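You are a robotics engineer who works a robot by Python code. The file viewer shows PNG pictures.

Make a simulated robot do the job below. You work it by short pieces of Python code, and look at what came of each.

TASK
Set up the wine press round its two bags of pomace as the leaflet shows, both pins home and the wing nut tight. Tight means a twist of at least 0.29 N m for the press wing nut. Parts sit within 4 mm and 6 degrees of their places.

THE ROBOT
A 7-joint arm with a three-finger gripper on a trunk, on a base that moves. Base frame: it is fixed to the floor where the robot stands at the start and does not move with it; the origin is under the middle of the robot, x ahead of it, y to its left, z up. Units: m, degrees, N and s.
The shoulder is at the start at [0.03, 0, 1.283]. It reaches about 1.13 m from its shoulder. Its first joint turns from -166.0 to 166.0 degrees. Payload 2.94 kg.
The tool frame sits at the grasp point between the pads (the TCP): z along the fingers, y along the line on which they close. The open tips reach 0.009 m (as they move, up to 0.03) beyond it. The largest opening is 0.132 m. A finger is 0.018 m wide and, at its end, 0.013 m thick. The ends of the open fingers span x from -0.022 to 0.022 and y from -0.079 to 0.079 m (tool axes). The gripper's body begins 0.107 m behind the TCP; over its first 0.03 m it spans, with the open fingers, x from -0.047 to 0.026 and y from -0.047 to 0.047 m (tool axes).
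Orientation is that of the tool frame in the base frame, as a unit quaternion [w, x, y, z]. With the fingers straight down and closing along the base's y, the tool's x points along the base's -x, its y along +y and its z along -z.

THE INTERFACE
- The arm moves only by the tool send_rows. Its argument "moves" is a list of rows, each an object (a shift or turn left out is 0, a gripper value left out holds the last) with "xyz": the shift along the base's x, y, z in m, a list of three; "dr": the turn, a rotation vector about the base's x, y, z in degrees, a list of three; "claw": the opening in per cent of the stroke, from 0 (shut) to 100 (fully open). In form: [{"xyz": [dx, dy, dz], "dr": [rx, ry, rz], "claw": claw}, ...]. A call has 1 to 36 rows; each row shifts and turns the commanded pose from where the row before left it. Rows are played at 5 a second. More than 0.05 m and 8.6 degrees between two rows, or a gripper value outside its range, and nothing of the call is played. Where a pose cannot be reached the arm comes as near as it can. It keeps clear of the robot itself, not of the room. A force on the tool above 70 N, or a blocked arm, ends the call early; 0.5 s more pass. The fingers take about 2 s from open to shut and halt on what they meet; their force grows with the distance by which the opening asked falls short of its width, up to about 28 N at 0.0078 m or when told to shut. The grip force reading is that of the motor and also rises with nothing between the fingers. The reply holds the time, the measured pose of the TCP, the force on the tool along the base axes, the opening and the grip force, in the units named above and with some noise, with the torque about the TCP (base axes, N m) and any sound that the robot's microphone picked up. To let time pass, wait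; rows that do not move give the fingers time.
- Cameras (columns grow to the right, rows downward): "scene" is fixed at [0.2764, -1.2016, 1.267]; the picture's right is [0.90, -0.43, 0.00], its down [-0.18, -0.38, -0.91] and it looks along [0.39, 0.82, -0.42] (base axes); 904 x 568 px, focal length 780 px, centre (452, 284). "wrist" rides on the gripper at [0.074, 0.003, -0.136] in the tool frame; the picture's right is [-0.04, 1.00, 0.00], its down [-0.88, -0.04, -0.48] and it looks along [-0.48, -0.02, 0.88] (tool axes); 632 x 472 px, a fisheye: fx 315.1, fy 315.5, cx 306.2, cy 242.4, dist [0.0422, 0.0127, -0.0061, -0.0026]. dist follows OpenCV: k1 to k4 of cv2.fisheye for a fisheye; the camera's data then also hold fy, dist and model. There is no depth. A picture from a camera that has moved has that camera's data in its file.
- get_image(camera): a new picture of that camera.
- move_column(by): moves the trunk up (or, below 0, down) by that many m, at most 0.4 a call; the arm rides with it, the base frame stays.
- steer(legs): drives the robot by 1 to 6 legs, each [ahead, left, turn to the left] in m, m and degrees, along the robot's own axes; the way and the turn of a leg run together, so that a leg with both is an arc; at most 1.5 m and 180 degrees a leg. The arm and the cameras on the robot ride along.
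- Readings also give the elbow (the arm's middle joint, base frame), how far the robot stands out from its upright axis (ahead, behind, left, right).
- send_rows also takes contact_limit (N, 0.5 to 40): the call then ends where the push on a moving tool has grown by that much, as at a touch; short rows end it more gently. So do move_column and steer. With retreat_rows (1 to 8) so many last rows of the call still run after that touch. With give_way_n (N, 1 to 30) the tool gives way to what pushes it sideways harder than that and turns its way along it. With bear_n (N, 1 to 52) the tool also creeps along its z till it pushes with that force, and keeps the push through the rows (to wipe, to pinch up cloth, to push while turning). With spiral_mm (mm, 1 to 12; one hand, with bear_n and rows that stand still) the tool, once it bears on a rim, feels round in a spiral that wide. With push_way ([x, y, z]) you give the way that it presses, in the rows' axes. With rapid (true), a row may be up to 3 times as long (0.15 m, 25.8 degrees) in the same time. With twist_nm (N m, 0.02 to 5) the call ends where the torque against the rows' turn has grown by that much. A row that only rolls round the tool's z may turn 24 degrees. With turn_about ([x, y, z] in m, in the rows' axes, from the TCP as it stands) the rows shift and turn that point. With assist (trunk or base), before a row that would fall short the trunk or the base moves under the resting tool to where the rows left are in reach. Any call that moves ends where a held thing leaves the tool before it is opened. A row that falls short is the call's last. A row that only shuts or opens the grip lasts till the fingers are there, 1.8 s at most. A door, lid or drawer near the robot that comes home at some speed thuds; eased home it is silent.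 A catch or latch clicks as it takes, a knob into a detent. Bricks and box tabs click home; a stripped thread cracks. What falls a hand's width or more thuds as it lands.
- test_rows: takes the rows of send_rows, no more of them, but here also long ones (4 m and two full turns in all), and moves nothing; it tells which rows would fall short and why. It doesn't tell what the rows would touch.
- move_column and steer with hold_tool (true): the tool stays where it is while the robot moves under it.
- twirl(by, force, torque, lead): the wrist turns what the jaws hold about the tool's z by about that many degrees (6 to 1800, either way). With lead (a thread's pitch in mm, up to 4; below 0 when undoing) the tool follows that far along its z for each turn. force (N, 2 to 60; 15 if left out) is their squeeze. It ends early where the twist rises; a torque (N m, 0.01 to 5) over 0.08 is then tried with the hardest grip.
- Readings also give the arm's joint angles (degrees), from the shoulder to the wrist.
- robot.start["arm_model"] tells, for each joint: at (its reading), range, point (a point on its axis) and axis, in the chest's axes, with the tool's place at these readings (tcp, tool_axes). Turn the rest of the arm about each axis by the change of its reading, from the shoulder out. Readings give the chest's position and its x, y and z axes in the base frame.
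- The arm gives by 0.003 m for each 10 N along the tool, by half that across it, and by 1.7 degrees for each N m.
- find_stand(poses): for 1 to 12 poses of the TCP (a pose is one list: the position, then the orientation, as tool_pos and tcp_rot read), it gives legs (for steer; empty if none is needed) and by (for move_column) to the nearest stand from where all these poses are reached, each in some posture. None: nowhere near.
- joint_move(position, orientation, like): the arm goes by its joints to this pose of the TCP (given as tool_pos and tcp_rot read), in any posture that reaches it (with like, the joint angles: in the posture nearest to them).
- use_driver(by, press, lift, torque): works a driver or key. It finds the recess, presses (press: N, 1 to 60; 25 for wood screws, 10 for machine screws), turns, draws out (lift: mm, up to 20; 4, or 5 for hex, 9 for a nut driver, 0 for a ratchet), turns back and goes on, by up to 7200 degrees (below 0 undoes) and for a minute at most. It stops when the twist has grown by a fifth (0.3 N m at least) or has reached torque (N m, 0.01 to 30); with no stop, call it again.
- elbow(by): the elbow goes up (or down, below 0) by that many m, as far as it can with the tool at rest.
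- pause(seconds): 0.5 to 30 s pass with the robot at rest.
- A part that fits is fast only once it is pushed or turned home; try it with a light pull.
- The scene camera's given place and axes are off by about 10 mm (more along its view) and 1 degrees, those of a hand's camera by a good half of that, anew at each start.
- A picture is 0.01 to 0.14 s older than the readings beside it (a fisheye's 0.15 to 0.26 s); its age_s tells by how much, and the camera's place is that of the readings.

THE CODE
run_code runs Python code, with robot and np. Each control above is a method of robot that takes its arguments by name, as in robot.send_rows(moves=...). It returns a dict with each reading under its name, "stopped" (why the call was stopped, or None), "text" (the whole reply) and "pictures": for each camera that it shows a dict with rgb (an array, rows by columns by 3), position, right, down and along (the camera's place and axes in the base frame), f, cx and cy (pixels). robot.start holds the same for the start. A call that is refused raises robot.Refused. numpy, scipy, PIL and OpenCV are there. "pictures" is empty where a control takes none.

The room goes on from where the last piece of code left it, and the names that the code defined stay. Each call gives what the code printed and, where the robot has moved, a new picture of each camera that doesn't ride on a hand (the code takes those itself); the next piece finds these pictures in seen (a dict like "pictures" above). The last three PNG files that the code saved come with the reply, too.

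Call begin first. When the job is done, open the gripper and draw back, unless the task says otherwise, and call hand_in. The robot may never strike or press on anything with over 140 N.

Request:
begin()

```text
The code runs in /workdir/runs/start0.
t: 0.0
tool_pos: [0.3055, -0.4278, 1.0692]
tcp_rot: [-0.001, 0.0, 1.0, 0.001]
ft_force: [0.0, -1.0, 0.8]
moment: [0.0, 0.01, 0.0]
width: 0.1319
gripper_force: 0.1
joint angles: [57.5, 11.7, 29.4, 101.8, 0.1, 37.0, -57.5]
elbow: [0.1524, -0.1895, 1.6435]
trunk travel left (down, up): [-0.347, 0.193]
robot x, y, heading: [0.0012, 0.0005, -0.0]
stands out: [0.369, 0.27, 0.27, 0.518]
chest position: [0.0027, -0.0039, 1.2817]
chest axes: [[1.0, 0.0, -0.0026], [0.0, 1.0, 0.0023], [0.0026, -0.0023, 1.0]]
at 0 s; pictures: scene
```

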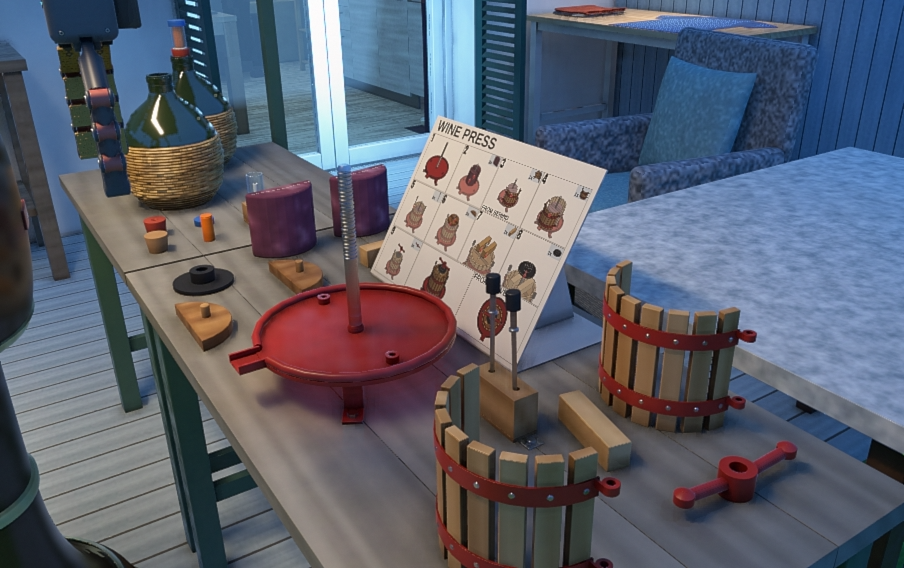

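```python
import json
from PIL import Image
s=robot.start
for k,v in s.items():
    if k!='pictures': print(k, v)
for c,p in s['pictures'].items():
    print(c,{k:v for k,v in p.items() if k!='rgb'})
r=robot.get_image(camera='wrist')
p=r['pictures']['wrist']
print({k:v for k,v in p.items() if k!='rgb'})
Image.fromarray(p['rgb']).save('w.png')
im=Image.fromarray(s['pictures']['scene']['rgb'])
im.crop((360,100,620,380)).resize((1300,1400),Image.LANCZOS).save('leaf.png')
```

```text
stopped None
text t: 0.0
tool_pos: [0.3055, -0.4278, 1.0692]
tcp_rot: [-0.001, 0.0, 1.0, 0.001]
ft_force: [0.0, -1.0, 0.8]
moment: [0.0, 0.01, 0.0]
width: 0.1319
gripper_force: 0.1
joint angles: [57.5, 11.7, 29.4, 101.8, 0.1, 37.0, -57.5]
elbow: [0.1524, -0.1895, 1.6435]
trunk travel left (down, up): [-0.347, 0.193]
robot x, y, heading: [0.0012, 0.0005, -0.0]
stands out: [0.369, 0.27, 0.27, 0.518]
chest position: [0.0027, -0.0039, 1.2817]
chest axes: [[1.0, 0.0, -0.0026], [0.0, 1.0, 0.0023], [0.0026, -0.0023, 1.0]]
t 0.0
tool_pos [0.3055, -0.4278, 1.0692]
tcp_rot [-0.001, 0.0, 1.0, 0.001]
ft_force [0.0, -1.0, 0.8]
moment [0.0, 0.01, 0.0]
width 0.1319
gripper_force 0.1
joint angles [57.5, 11.7, 29.4, 101.8, 0.1, 37.0, -57.5]
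elbow [0.1524, -0.1895, 1.6435]
trunk travel left (down, up) [-0.347, 0.193]
robot x, y, heading [0.0012, 0.0005, -0.0]
stands out [0.369, 0.27, 0.27, 0.518]
chest position [0.0027, -0.0039, 1.2817]
chest axes [[1.0, 0.0, -0.0026], [0.0, 1.0, 0.0023], [0.0026, -0.0023, 1.0]]
arm_model {'at': [57.45, 11.66, 29.38, 101.79, 0.05, 37.05, -57.49], 'range': [[-164.0, 164.0], [-84.0, 118.0], [-26.0, 95.0], [2.0, 147.0], [-164.0, 164.0], [-115.0, 115.0], [-172.0, 172.0]], 'point': [[0.0271, 0.0025, -0.1769], [0.0267, 0.003, 0.0011], [0.0504, -0.0346, 0.2203], [0.1459, -0.1845, 0.3622], [0.2069, -0.2799, 0.2824], [0.2987, -0.4233, 0.0593], [0.299, -0.4236, -0.0107]], 'axis': [[0.0026, -0.0023, -1.0], [0.8429, 0.538, 0.0009], [0.8429, 0.538, 0.0009], [0.8429, 0.538, 0.0009], [0.327, -0.511, -0.7949], [0.8433, 0.5374, 0.0015], [0.0041, -0.0037, -1.0]], 'slides': [False, False, False, False, False, False, False], 'tcp': [0.2998, -0.4243, -0.2087], 'tool_axes': [[-1.0, 0.0, -0.0041], [0.0, 1.0, -0.0037], [0.0041, -0.0037, -1.0]]}
scene {'position': array([ 0.2764, -1.2016,  1.267 ]), 'right': array([ 0.9008, -0.4342,  0.    ]), 'down': array([-0.1833, -0.3804, -0.9065]), 'along': array([ 0.3936,  0.8166, -0.4222]), 'f': 780.3, 'cx': 452.0, 'cy': 284.0, 'age_s': 0.039}
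wrist {'position': array([ 0.2309, -0.4271,  1.2038]), 'right': array([4.430e-02, 9.991e-01, 7.000e-04]), 'down': array([ 0.8797, -0.0393,  0.474 ]), 'along': array([ 0.4735, -0.0203, -0.8805]), 'f': 315.1, 'cx': 306.2, 'cy': 242.4, 'fy': 315.5, 'dist': array([ 0.0422,  0.0127, -0.0061, -0.0026]), 'model': 'fisheye', 'age_s': 0.226}
{'position': array([ 0.2309, -0.4271,  1.2038]), 'right': array([4.430e-02, 9.991e-01, 7.000e-04]), 'down': array([ 0.8797, -0.0393,  0.474 ]), 'along': array([ 0.4735, -0.0203, -0.8805]), 'f': 315.1, 'cx': 306.2, 'cy': 242.4, 'fy': 315.5, 'dist': array([ 0.0422,  0.0127, -0.0061, -0.0026]), 'model': 'fisheye', 'age_s': 0.226}
at 0 s; pictures: w.png, leaf.png
```

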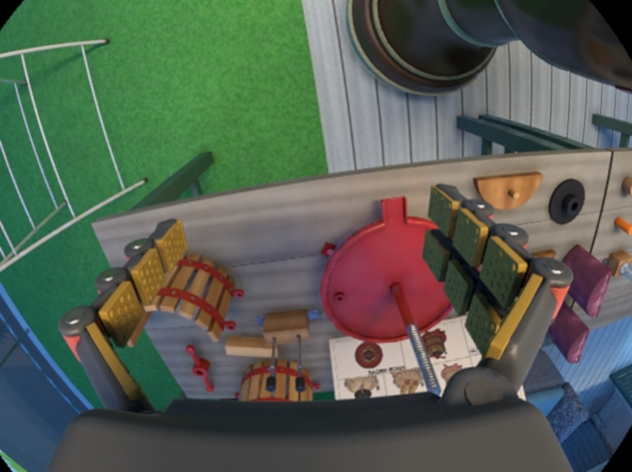

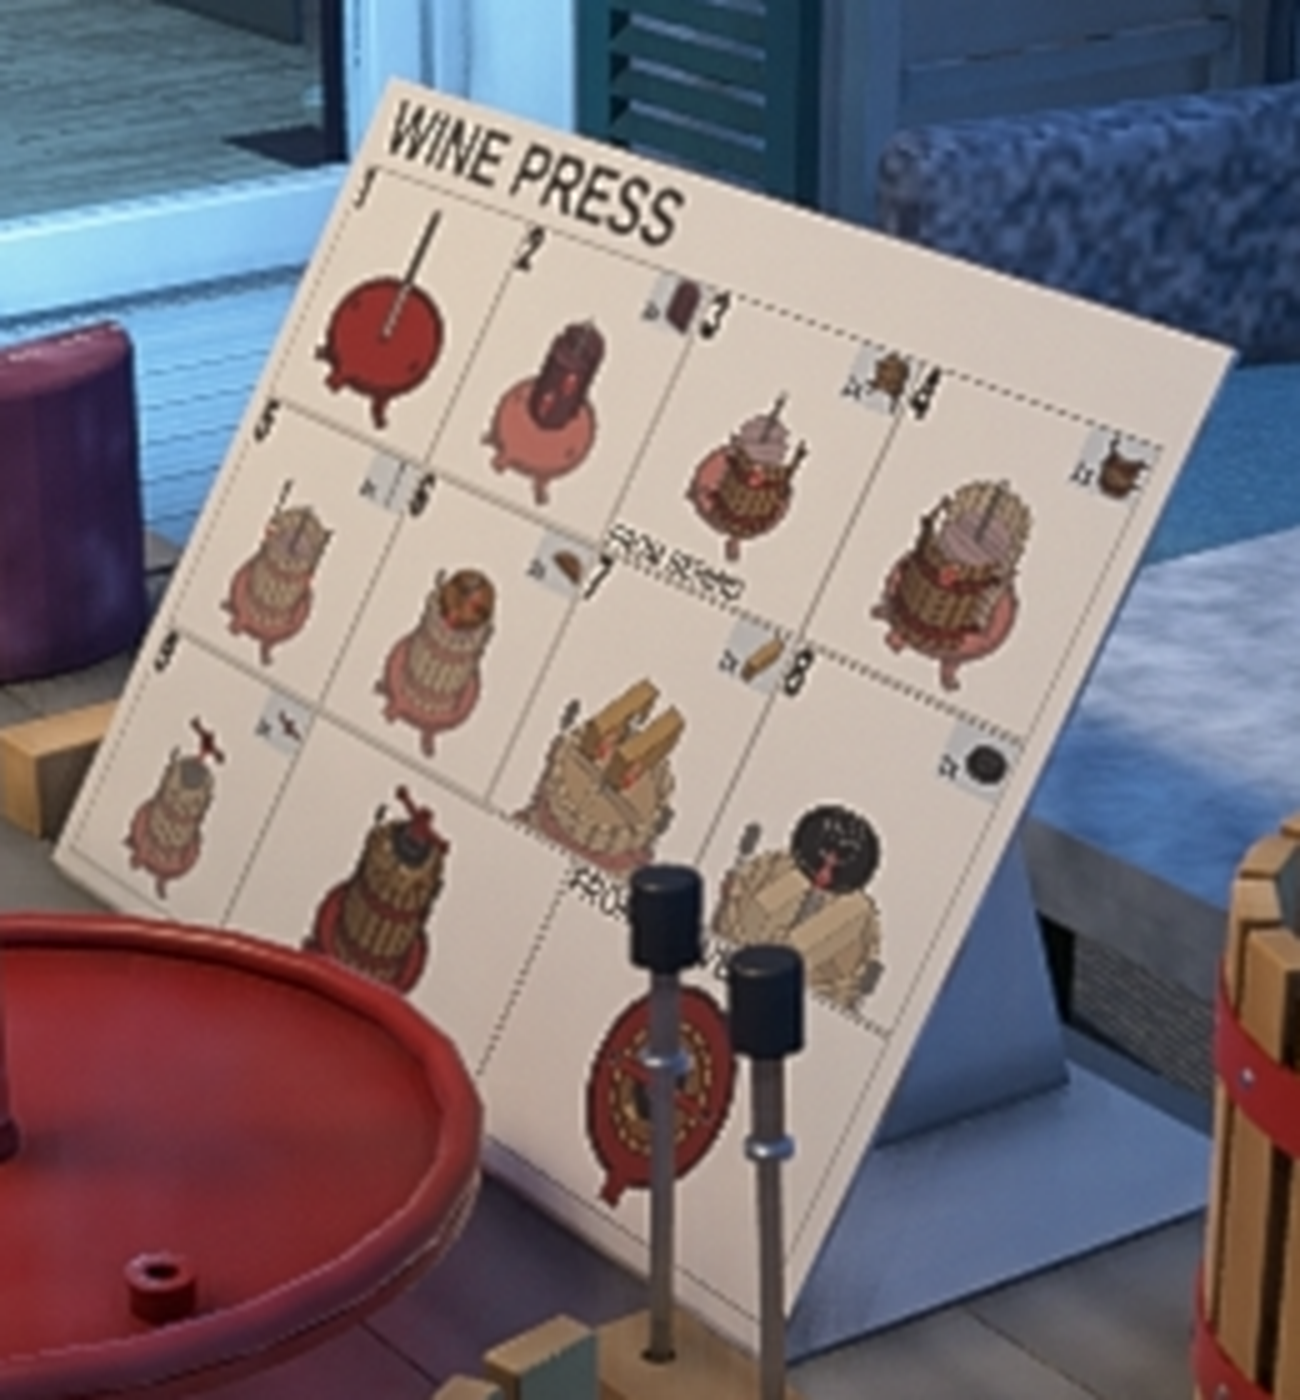

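```python
import cv2, time
from scipy.spatial.transform import Rotation as Rot
np.set_printoptions(precision=4,suppress=True)
def ray(p,u,v):
    if p.get('model')=='fisheye':
        x=(u-p['cx'])/p['f']; y=(v-p['cy'])/p['fy']
        td=np.hypot(x,y); k=p['dist']; th=td
        for _ in range(20):
            f=th*(1+k[0]*th**2+k[1]*th**4+k[2]*th**6+k[3]*th**8)-td
            d=1+3*k[0]*th**2+5*k[1]*th**4+7*k[2]*th**6+9*k[3]*th**8
            th-=f/d
        s=np.sin(th)/td if td>1e-9 else 1
        d=np.array(p['right'])*x*s+np.array(p['down'])*y*s+np.array(p['along'])*np.cos(th)
    else:
        d=np.array(p['right'])*(u-p['cx'])/p['f']+np.array(p['down'])*(v-p['cy'])/p['f']+np.array(p['along'])
    return np.array(p['position']),d/np.linalg.norm(d)
def proj(p,X):
    X=np.asarray(X,float); d=X-np.array(p['position'])
    x=d@np.array(p['right']); y=d@np.array(p['down']); z=d@np.array(p['along'])
    if p.get('model')=='fisheye':
        r=np.hypot(x,y); th=np.arctan2(r,z); k=p['dist']
        td=th*(1+k[0]*th**2+k[1]*th**4+k[2]*th**6+k[3]*th**8)
        s=td/np.maximum(r,1e-12)
        return np.stack([p['cx']+p['f']*x*s,p['cy']+p['fy']*y*s],-1)
    return np.stack([p['cx']+p['f']*x/z,p['cy']+p['f']*y/z],-1)
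def tri(obs):
    A=np.zeros((3,3));b=np.zeros(3);R=[]
    for p,u,v in obs:
        o,d=ray(p,u,v);M=np.eye(3)-np.outer(d,d);A+=M;b+=M@o;R.append((o,M))
    X=np.linalg.solve(A,b)
    return X,np.array([np.linalg.norm(M@(X-o)) for o,M in R])
def onz(p,u,v,z):
    o,d=ray(p,u,v);return o+d*(z-o[2])/d[2]
S0=s['pictures']['scene'];W0=p
for n,a,b in [('spindle base',(355,329),(397,288)),('boss',(392,354),(339,296)),('disc',(202,270),(571,204)),('half plate knob',(205,305),(515,195)),('wing',(738,466),(197,369)),('pin1',(493,277),(301,384)),('pin2',(513,293),(271,385)),('spout',(234,363),(394,198))]:
    print(n,tri([(S0,*a),(W0,*b)]))
for a in [(439,116),(607,169),(520,366),(371,271)]:
    print(a,onz(S0,*a,0.75))
```

```text
spindle base (array([ 0.5735, -0.2764,  0.7512]), array([0.0022, 0.0022]))
boss (array([ 0.5834, -0.3833,  0.7603]), array([0.0025, 0.0025]))
disc (array([0.4261, 0.1116, 0.7143]), array([0.0023, 0.0023]))
half plate knob (array([ 0.4045, -0.0543,  0.7253]), array([0.0026, 0.0026]))
wing (array([ 0.8422, -0.7245,  0.727 ]), array([0.0099, 0.0099]))
pin1 (array([ 0.6878, -0.4554,  0.875 ]), array([0.0052, 0.0052]))
pin2 (array([ 0.6862, -0.507 ,  0.877 ]), array([0.0046, 0.0046]))
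spout (array([ 0.4013, -0.2974,  0.7507]), array([0.0009, 0.0009]))
(439, 116) [1.2284 0.861  0.75  ]
(607, 169) [1.3504 0.2072 0.75  ]
(520, 366) [ 0.7288 -0.4635  0.75  ]
(371, 271) [ 0.6614 -0.0993  0.75  ]
at 0 s; pictures: none, as the robot has not moved
```

```python
last=dict(r)
def Rq(q): return Rot.from_quat([q[1],q[2],q[3],q[0]])
def qR(R):
    q=R.as_quat(); return [float(q[3]),float(q[0]),float(q[1]),float(q[2])]
def upd(r,pr=True):
    global last
    if 'tool_pos' in r: last=r
    if pr: show(r)
    return r
def show(r=None):
    r=r or last
    R=Rq(r['tcp_rot']).as_matrix()
    print('t',r['t'],'pos',r['tool_pos'],'z',np.round(R[:,2],3),'y',np.round(R[:,1],3),'F',r['ft_force'],'M',r['moment'],'w',r['width'],'gf',r['gripper_force'],'stop',r['stopped'])
    ex=[l for l in r['text'].split('\n') if not l.startswith(('t:','tool_pos','tcp_rot','ft_force','moment','width','gripper_force','joint angles','elbow:','trunk travel','robot x','stands out','chest'))]
    if ex: print('   ',ex)
def P(): return np.array(last['tool_pos'])
def RR(): return Rq(last['tcp_rot'])
def down(yaw):
    # fingers straight down; yaw 0: tool y along base y, tool x along -x
    return Rot.from_euler('z',yaw,degrees=True)*Rot.from_matrix(np.diag([-1.,1,-1]))
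def mkrows(p,R=None,claw=None,step=0.04,astep=7,p0=None,R0=None):
    p0=P() if p0 is None else np.array(p0); R0=RR() if R0 is None else R0
    d=np.array(p,float)-p0
    rv=np.zeros(3) if R is None else (R*R0.inv()).as_rotvec(degrees=True)
    n=int(max(1,np.ceil(np.linalg.norm(d)/step),np.ceil(np.linalg.norm(rv)/astep)))
    rows=[]
    for i in range(n):
        row={'xyz':(d/n).tolist(),'dr':(rv/n).tolist()}
        if claw is not None: row['claw']=claw
        rows.append(row)
    return rows
def goto(p,R=None,claw=None,step=0.04,astep=7,pr=True,**kw):
    rows=mkrows(p,R,claw,step,astep)
    while rows:
        r=upd(robot.send_rows(moves=rows[:36],**kw),pr)
        rows=rows[36:]
        if r['stopped']: break
    return r
pics={}
def snap(name,cam='wrist',save=True,scale=2):
    if cam=='wrist': time.sleep(0.3)
    r=robot.get_image(camera=cam); p=r['pictures'][cam]; pics[name]=p
    p['tool_pos']=r.get('tool_pos'); p['tcp_rot']=r.get('tcp_rot')
    if save:
        im=Image.fromarray(p['rgb']); im.resize((im.width*scale,im.height*scale),Image.BICUBIC).save(name+'.png')
    return p
print(r.keys())
c,e=tri([(S0,520,366),(W0,330,340)]);print(c,e)
print(onz(S0,371,271,c[2]))
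print(onz(W0,465,316,c[2]))
```

```text
dict_keys(['stopped', 'text', 'taken', 'pictures'])
[ 0.7666 -0.395   0.697 ] [0.0065 0.0065]
[0.7009 0.0138 0.697 ]
[ 0.7143 -0.0778  0.697 ]
at 0 s; pictures: none, as the robot has not moved
```

```python
last=dict(s)
def onplane(p,u,v,X0,n):
    o,d=ray(p,u,v);return o+d*((np.array(X0)-o)@n)/(d@n)
BL=np.array([0.7009,0.0138,0.697]);BR=np.array([0.7666,-0.395,0.697])
e=(BR-BL)/np.linalg.norm(BR-BL)
TL=onplane(S0,439,116,BL,e);TR=onplane(S0,607,169,BR,e);print(TL,TR)
print('spindle top',onplane(S0,344,168,[0.5735,-0.2764,0],np.array([0.3,0.95,0])))
def lookR(z,xhint):
    z=np.array(z,float);z/=np.linalg.norm(z);x=np.array(xhint,float);x-=z*(x@z);x/=np.linalg.norm(x)
    return Rot.from_matrix(np.stack([x,np.cross(z,x),z],1))
Rv=lookR([0.75,0.12,-0.65],[-1,-0.16,0])
print(robot.test_rows(moves=mkrows([0.65,-0.2,1.1],Rv))['text'])
```

```text
[0.8483 0.0375 0.9564] [ 0.9088 -0.3722  0.9626]
spindle top [ 0.5703 -0.2754  0.9817]
every row is in reach
at 0 s; pictures: scene
```

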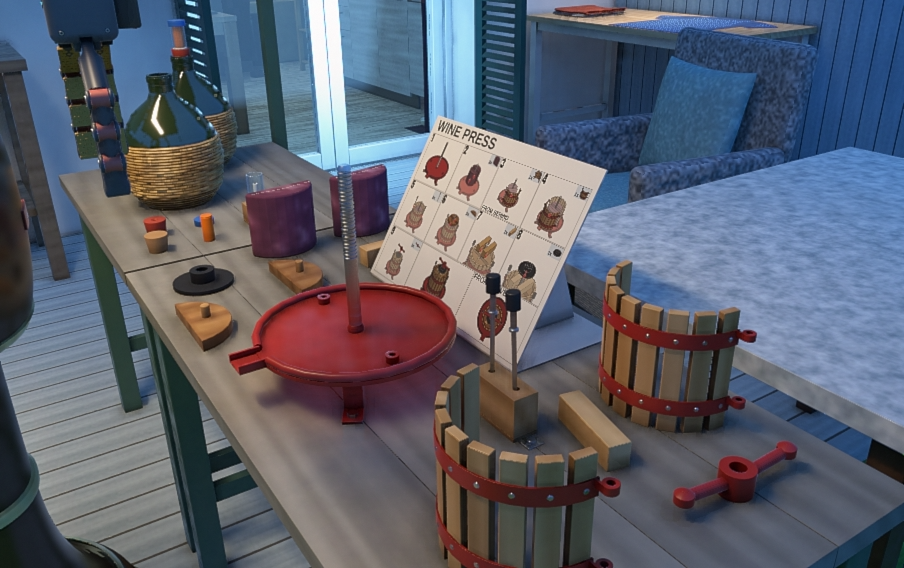

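```python
goto([0.4,-0.3,1.12])
Rv=lookR([0.5,0.08,-0.86],[-1,-0.16,0])
goto([0.74,-0.18,1.04],Rv)
snap('l1')
```

```text
t 2.2 pos [0.3977, -0.298, 1.1203] z [-0.002  0.002 -1.   ] y [0.    1.    0.002] F [-0.4, 0.3, -0.1] M [-0.03, 0.0, 0.0] w 0.1319 gf 0.0 stop None
    ["joints allow a turn about the tool's z of: [210.0, -130.0]"]
t 4.7 pos [0.7372, -0.1817, 1.0429] z [ 0.501  0.079 -0.862] y [-0.153  0.988  0.002] F [0.1, -0.7, -0.5] M [-0.02, 0.03, -0.02] w 0.1319 gf 0.1 stop None
    ["joints allow a turn about the tool's z of: [250.0, -120.0]"]
at 5 s; pictures: scene, l1.png
```

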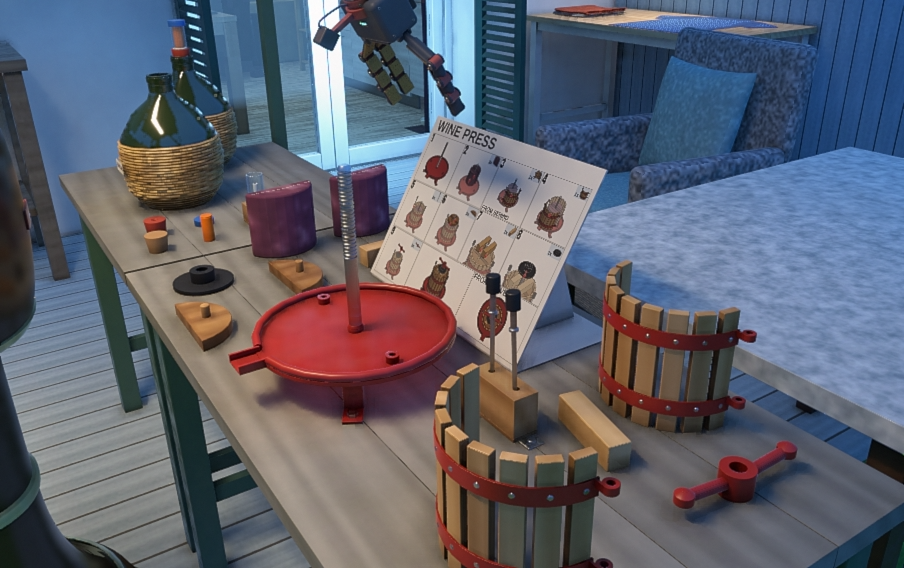

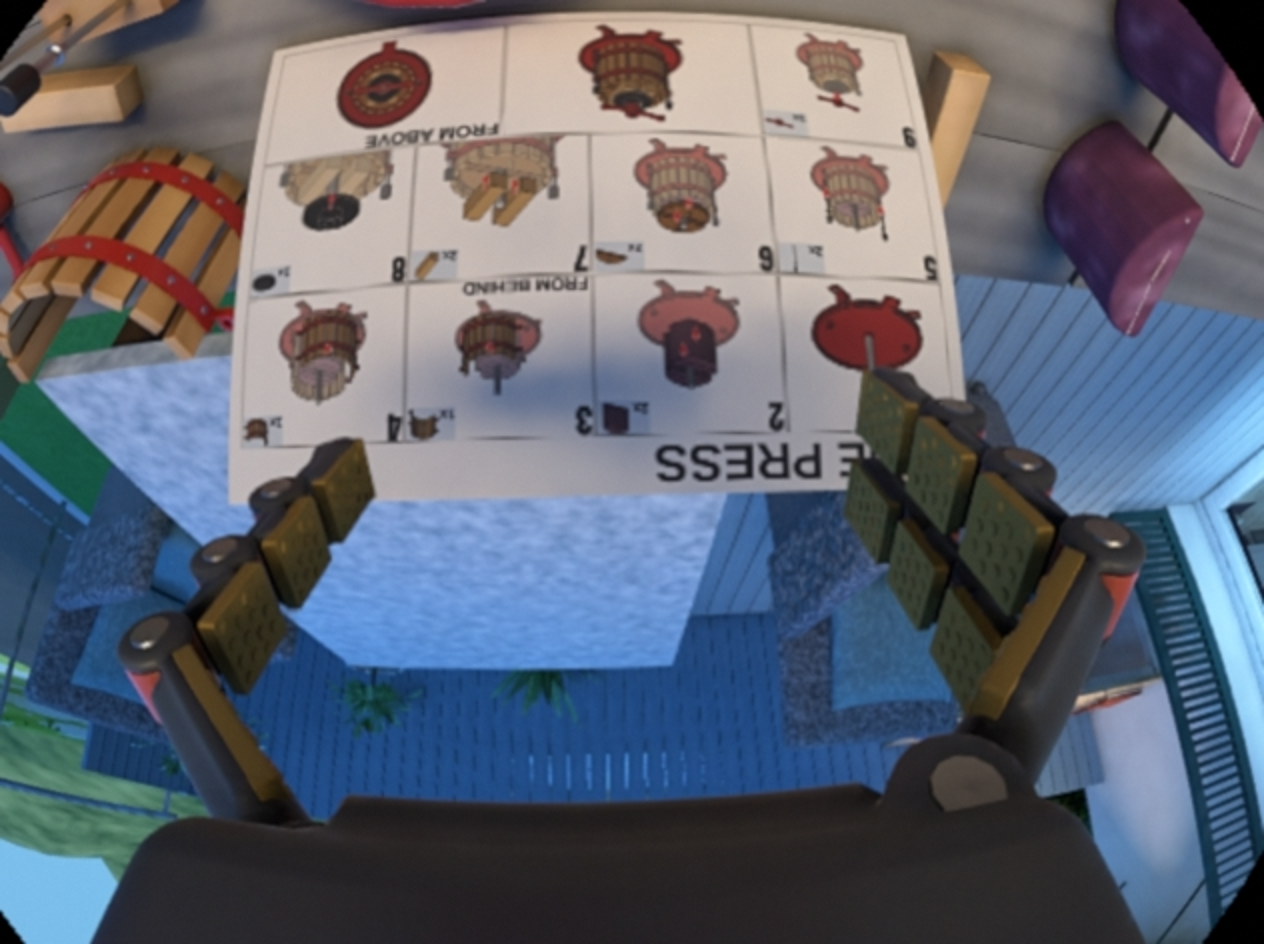

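```python
L1=pics['l1']
BR,e1=tri([(S0,520,366),(L1,137,25),(W0,330,340)]);BL,e2=tri([(S0,371,271),(L1,452.5,17.5)]);TR,e3=tri([(S0,607,169),(L1,114.5,252)])
print(BR,e1,BL,e2,TR,e3)
ex=(BR-BL);Wd=np.linalg.norm(ex);ex/=Wd;ey=TR-BR;ey-=ex*(ey@ex);Ht=np.linalg.norm(ey);ey/=Ht;nL=np.cross(ex,ey);print(Wd,Ht,nL)
def rect(p,O,ex,ey,x0,x1,y0,y1,res):
    xs=np.arange(x0,x1,res);ys=np.arange(y1,y0,-res)
    X=np.array(O)+xs[None,:,None]*np.array(ex)+ys[:,None,None]*np.array(ey)
    uv=proj(p,X).astype(np.float32)
    return cv2.remap(p['rgb'],uv[...,0],uv[...,1],cv2.INTER_CUBIC)
Rv2=lookR([0.35,0.056,-0.93],[-1,-0.16,0])
goto([0.73,-0.12,1.0],Rv2)
goto([0.755,-0.115,0.9],Rv2)
print('clear',(P()-BL)@nL)
p=snap('l2')
Image.fromarray(rect(p,BL,ex,ey,-0.01,0.42,-0.01,0.31,0.0003)).save('r2.png')
```

```text
[ 0.7624 -0.3974  0.6997] [0.008  0.0027 0.0058] [0.7081 0.0241 0.692 ] [0.0034 0.0034] [ 0.9051 -0.3763  0.9632] [0.001 0.001]
0.42501045507437063 0.3004157147290235 [-0.8711 -0.1034  0.4801]
t 6.5 pos [0.7337, -0.1191, 1.0018] z [ 0.353  0.052 -0.934] y [-0.159  0.987 -0.005] F [-0.3, -0.1, 0.1] M [0.0, 0.02, -0.03] w 0.1319 gf 0.0 stop None
    ["joints allow a turn about the tool's z of: [210.0, -130.0]"]
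t 7.5 pos [0.7538, -0.1156, 0.8958] z [ 0.349  0.059 -0.935] y [-0.157  0.988  0.004] F [-0.1, 1.3, -0.3] M [0.03, 0.01, 0.0] w 0.1319 gf 0.1 stop None
    ["joints allow a turn about the tool's z of: [230.0, -130.0]"]
clear 0.07246030238244573
at 7 s; pictures: scene, l2.png, r2.png
```

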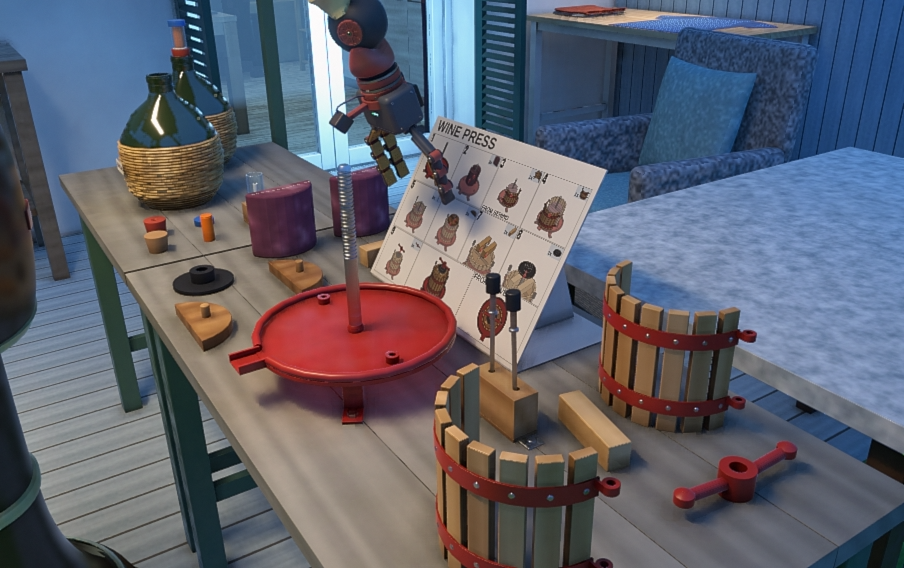

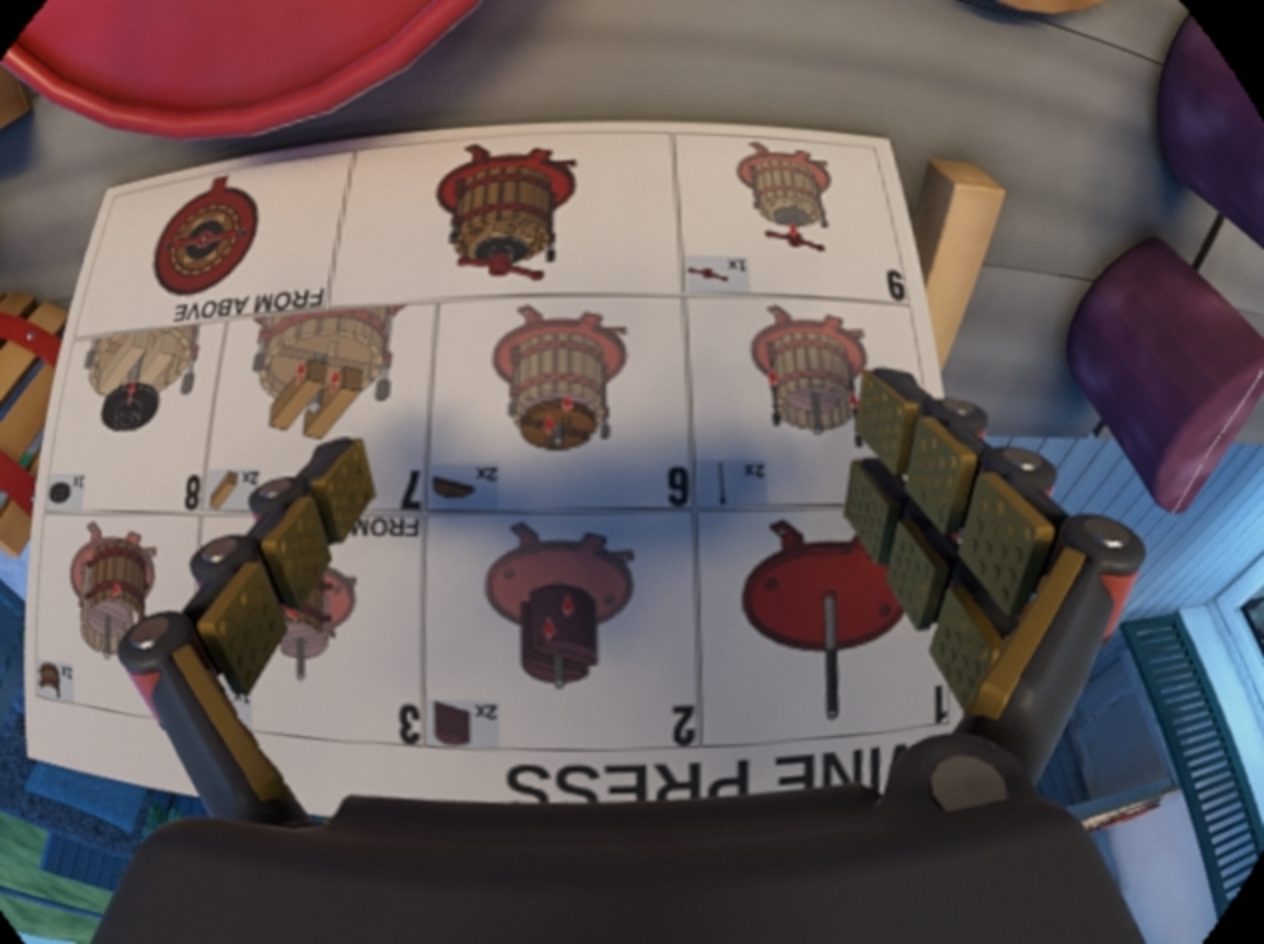

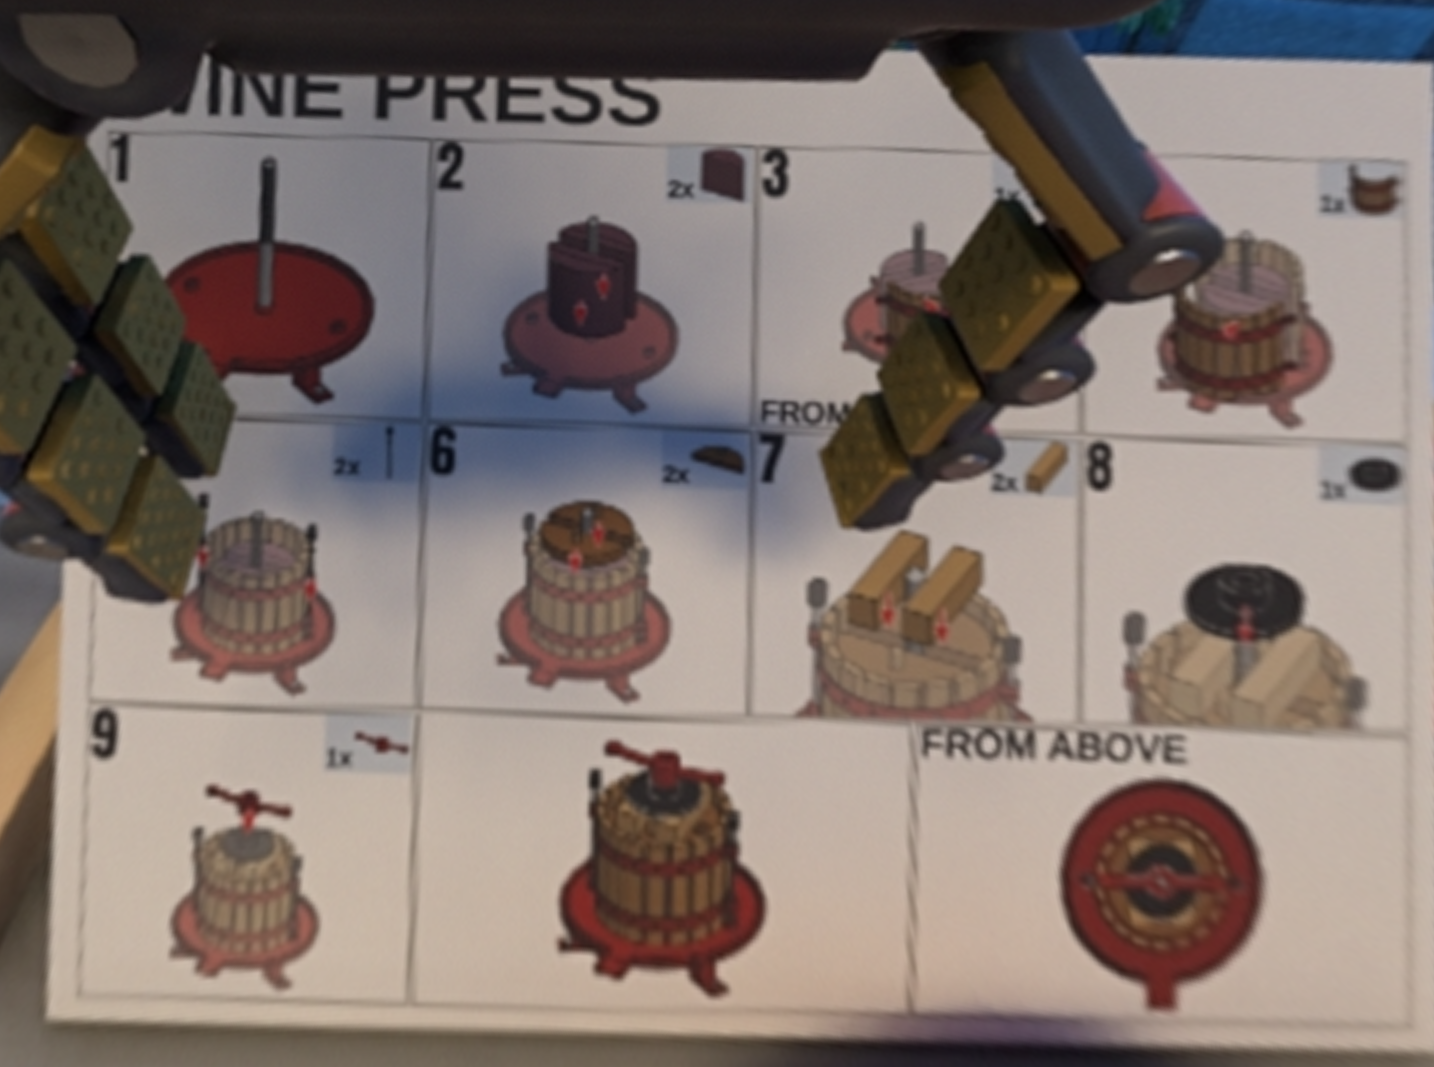

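```python
goto([0.80,-0.115,0.96],Rv2)
goto([0.825,-0.29,0.955],Rv2)
print('clear',(P()-BL)@nL)
def snapavg(name,n=4):
    time.sleep(0.3)
    ps=[robot.get_image(camera='wrist')['pictures']['wrist'] for _ in range(n)]
    p=dict(ps[-1]);p['rgb']=np.mean([q['rgb'] for q in ps],0).round().astype(np.uint8)
    p['tool_pos']=P();p['R']=RR()
    pics[name]=p;return p
p=snapavg('l3')
Image.fromarray(rect(p,BL,ex,ey,0.2,0.42,0.15,0.28,0.00015)).save('r3.png')
Image.fromarray(rect(p,BL,ex,ey,0.2,0.42,0.0,0.17,0.00015)).save('r4.png')
```

```text
t 8.4 pos [0.8016, -0.1172, 0.9598] z [ 0.353  0.058 -0.934] y [-0.16   0.987  0.001] F [-0.5, 0.4, -0.4] M [-0.03, -0.03, 0.03] w 0.1319 gf 0.0 stop None
    ["joints allow a turn about the tool's z of: [210.0, -140.0]"]
t 10.5 pos [0.8256, -0.2918, 0.9565] z [ 0.351  0.058 -0.935] y [-0.158  0.987  0.001] F [0.0, 0.5, 0.0] M [-0.01, -0.03, -0.04] w 0.1319 gf 0.0 stop None
    ["joints allow a turn about the tool's z of: [220.0, -120.0]"]
clear 0.05727580485207011
at 10 s; pictures: scene, r3.png, r4.png
```

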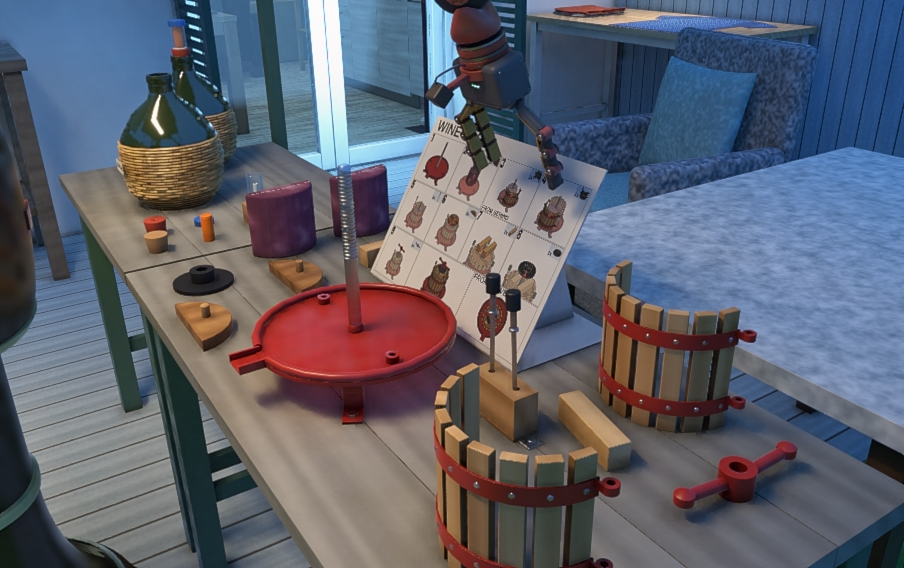

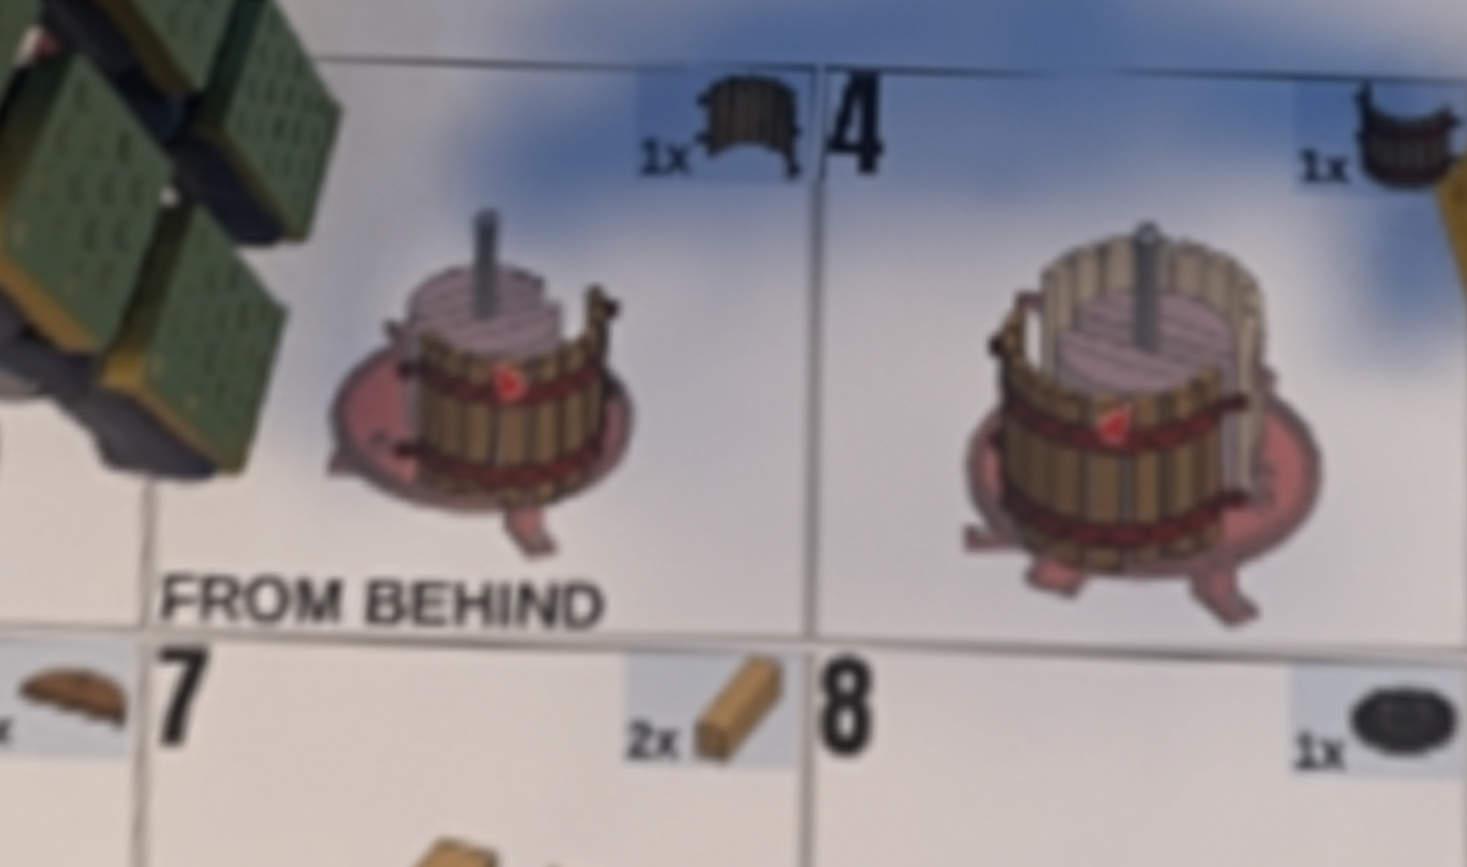

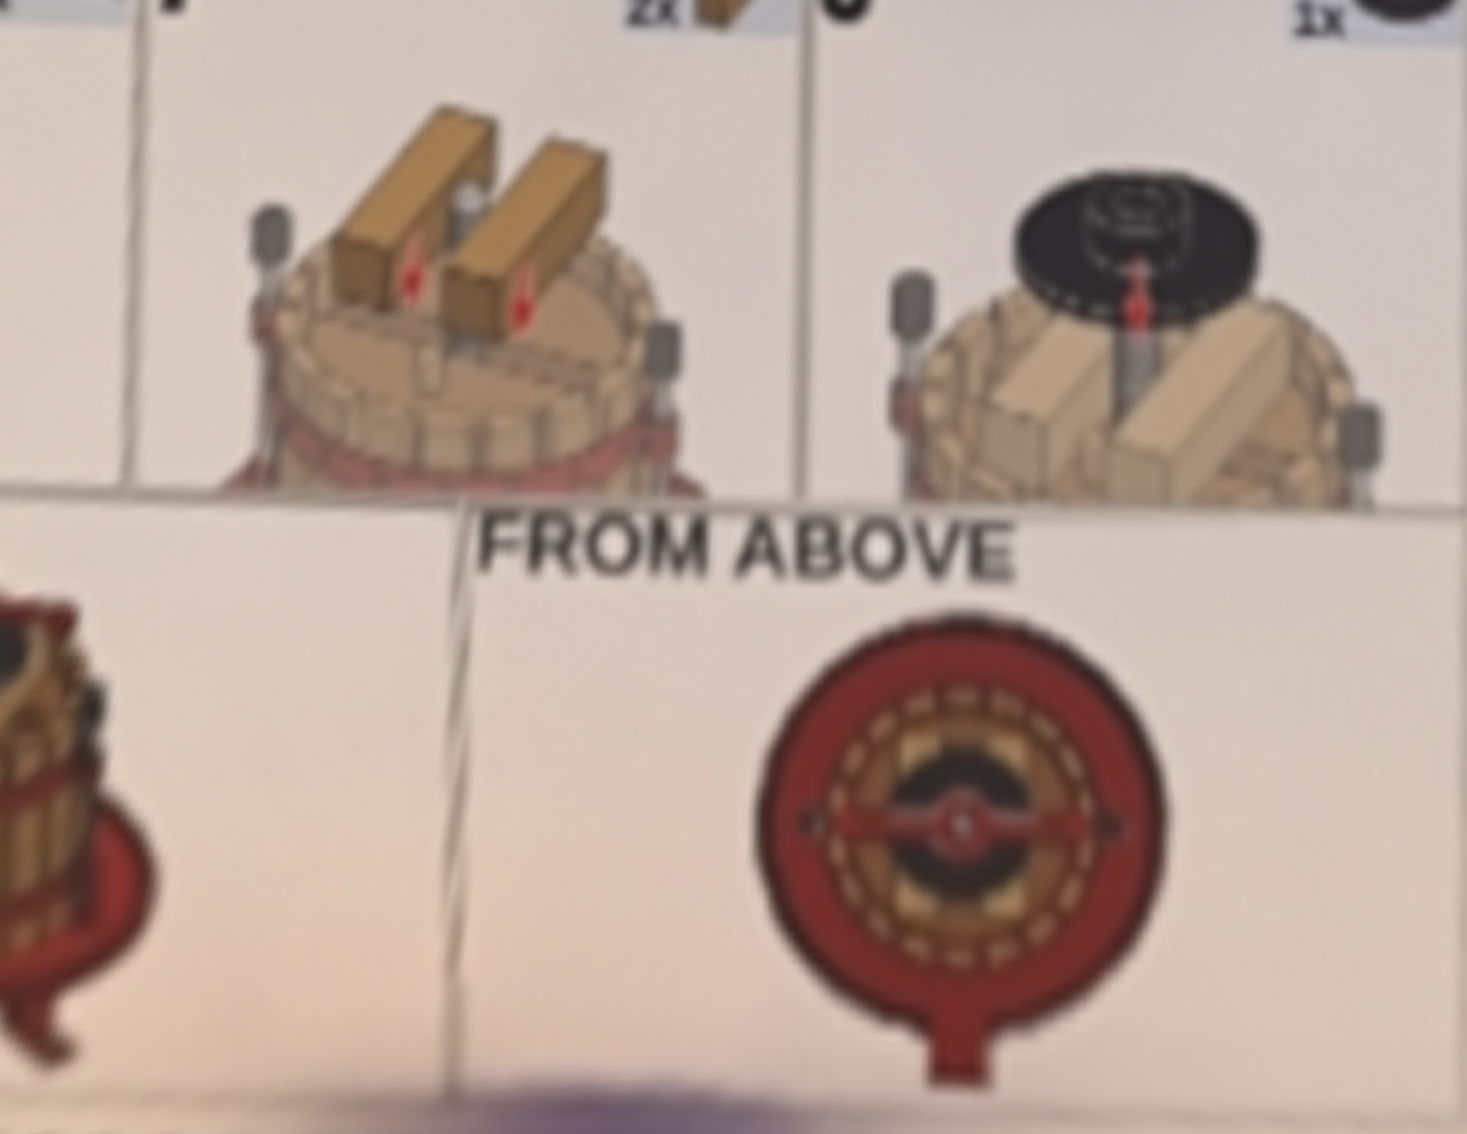

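```python
def sv(name,scale=2):
    p=pics[name];im=Image.fromarray(p['rgb']); im.resize((im.width*scale,im.height*scale),Image.BICUBIC).save(name+'.png')
goto([0.78,-0.29,1.08],down(0),pr=False)
goto([0.6,-0.27,1.06],down(0));snapavg('a1');sv('a1')
goto([0.55,0.05,1.02],down(0));snapavg('a2');sv('a2')
goto([0.55,-0.2,1.08],down(0),pr=False)
goto([0.64,-0.62,1.04],down(0));snapavg('a3');sv('a3')
```

```text
t 13.1 pos [0.5955, -0.2691, 1.0616] z [-0.002  0.002 -1.   ] y [-0.002  1.     0.002] F [-0.6, -0.2, -0.4] M [-0.01, -0.03, 0.02] w 0.1319 gf 0.1 stop None
    ["joints allow a turn about the tool's z of: [190.0, -140.0]"]
t 15.5 pos [0.5536, 0.051, 1.018] z [-0.006 -0.002 -1.   ] y [-0.     1.    -0.002] F [-0.6, -0.3, 0.3] M [0.0, -0.03, 0.03] w 0.1319 gf 0.1 stop None
    ["joints allow a turn about the tool's z of: [160.0, -170.0]"]
t 21.3 pos [0.6447, -0.6194, 1.036] z [ 0.002  0.002 -1.   ] y [0.004 1.    0.002] F [1.3, -0.2, 1.2] M [0.02, 0.0, 0.03] w 0.1319 gf 0.1 stop None
    ["joints allow a turn about the tool's z of: [0.0, 0.0]"]
at 21 s; pictures: scene, a1.png, a2.png, a3.png
```

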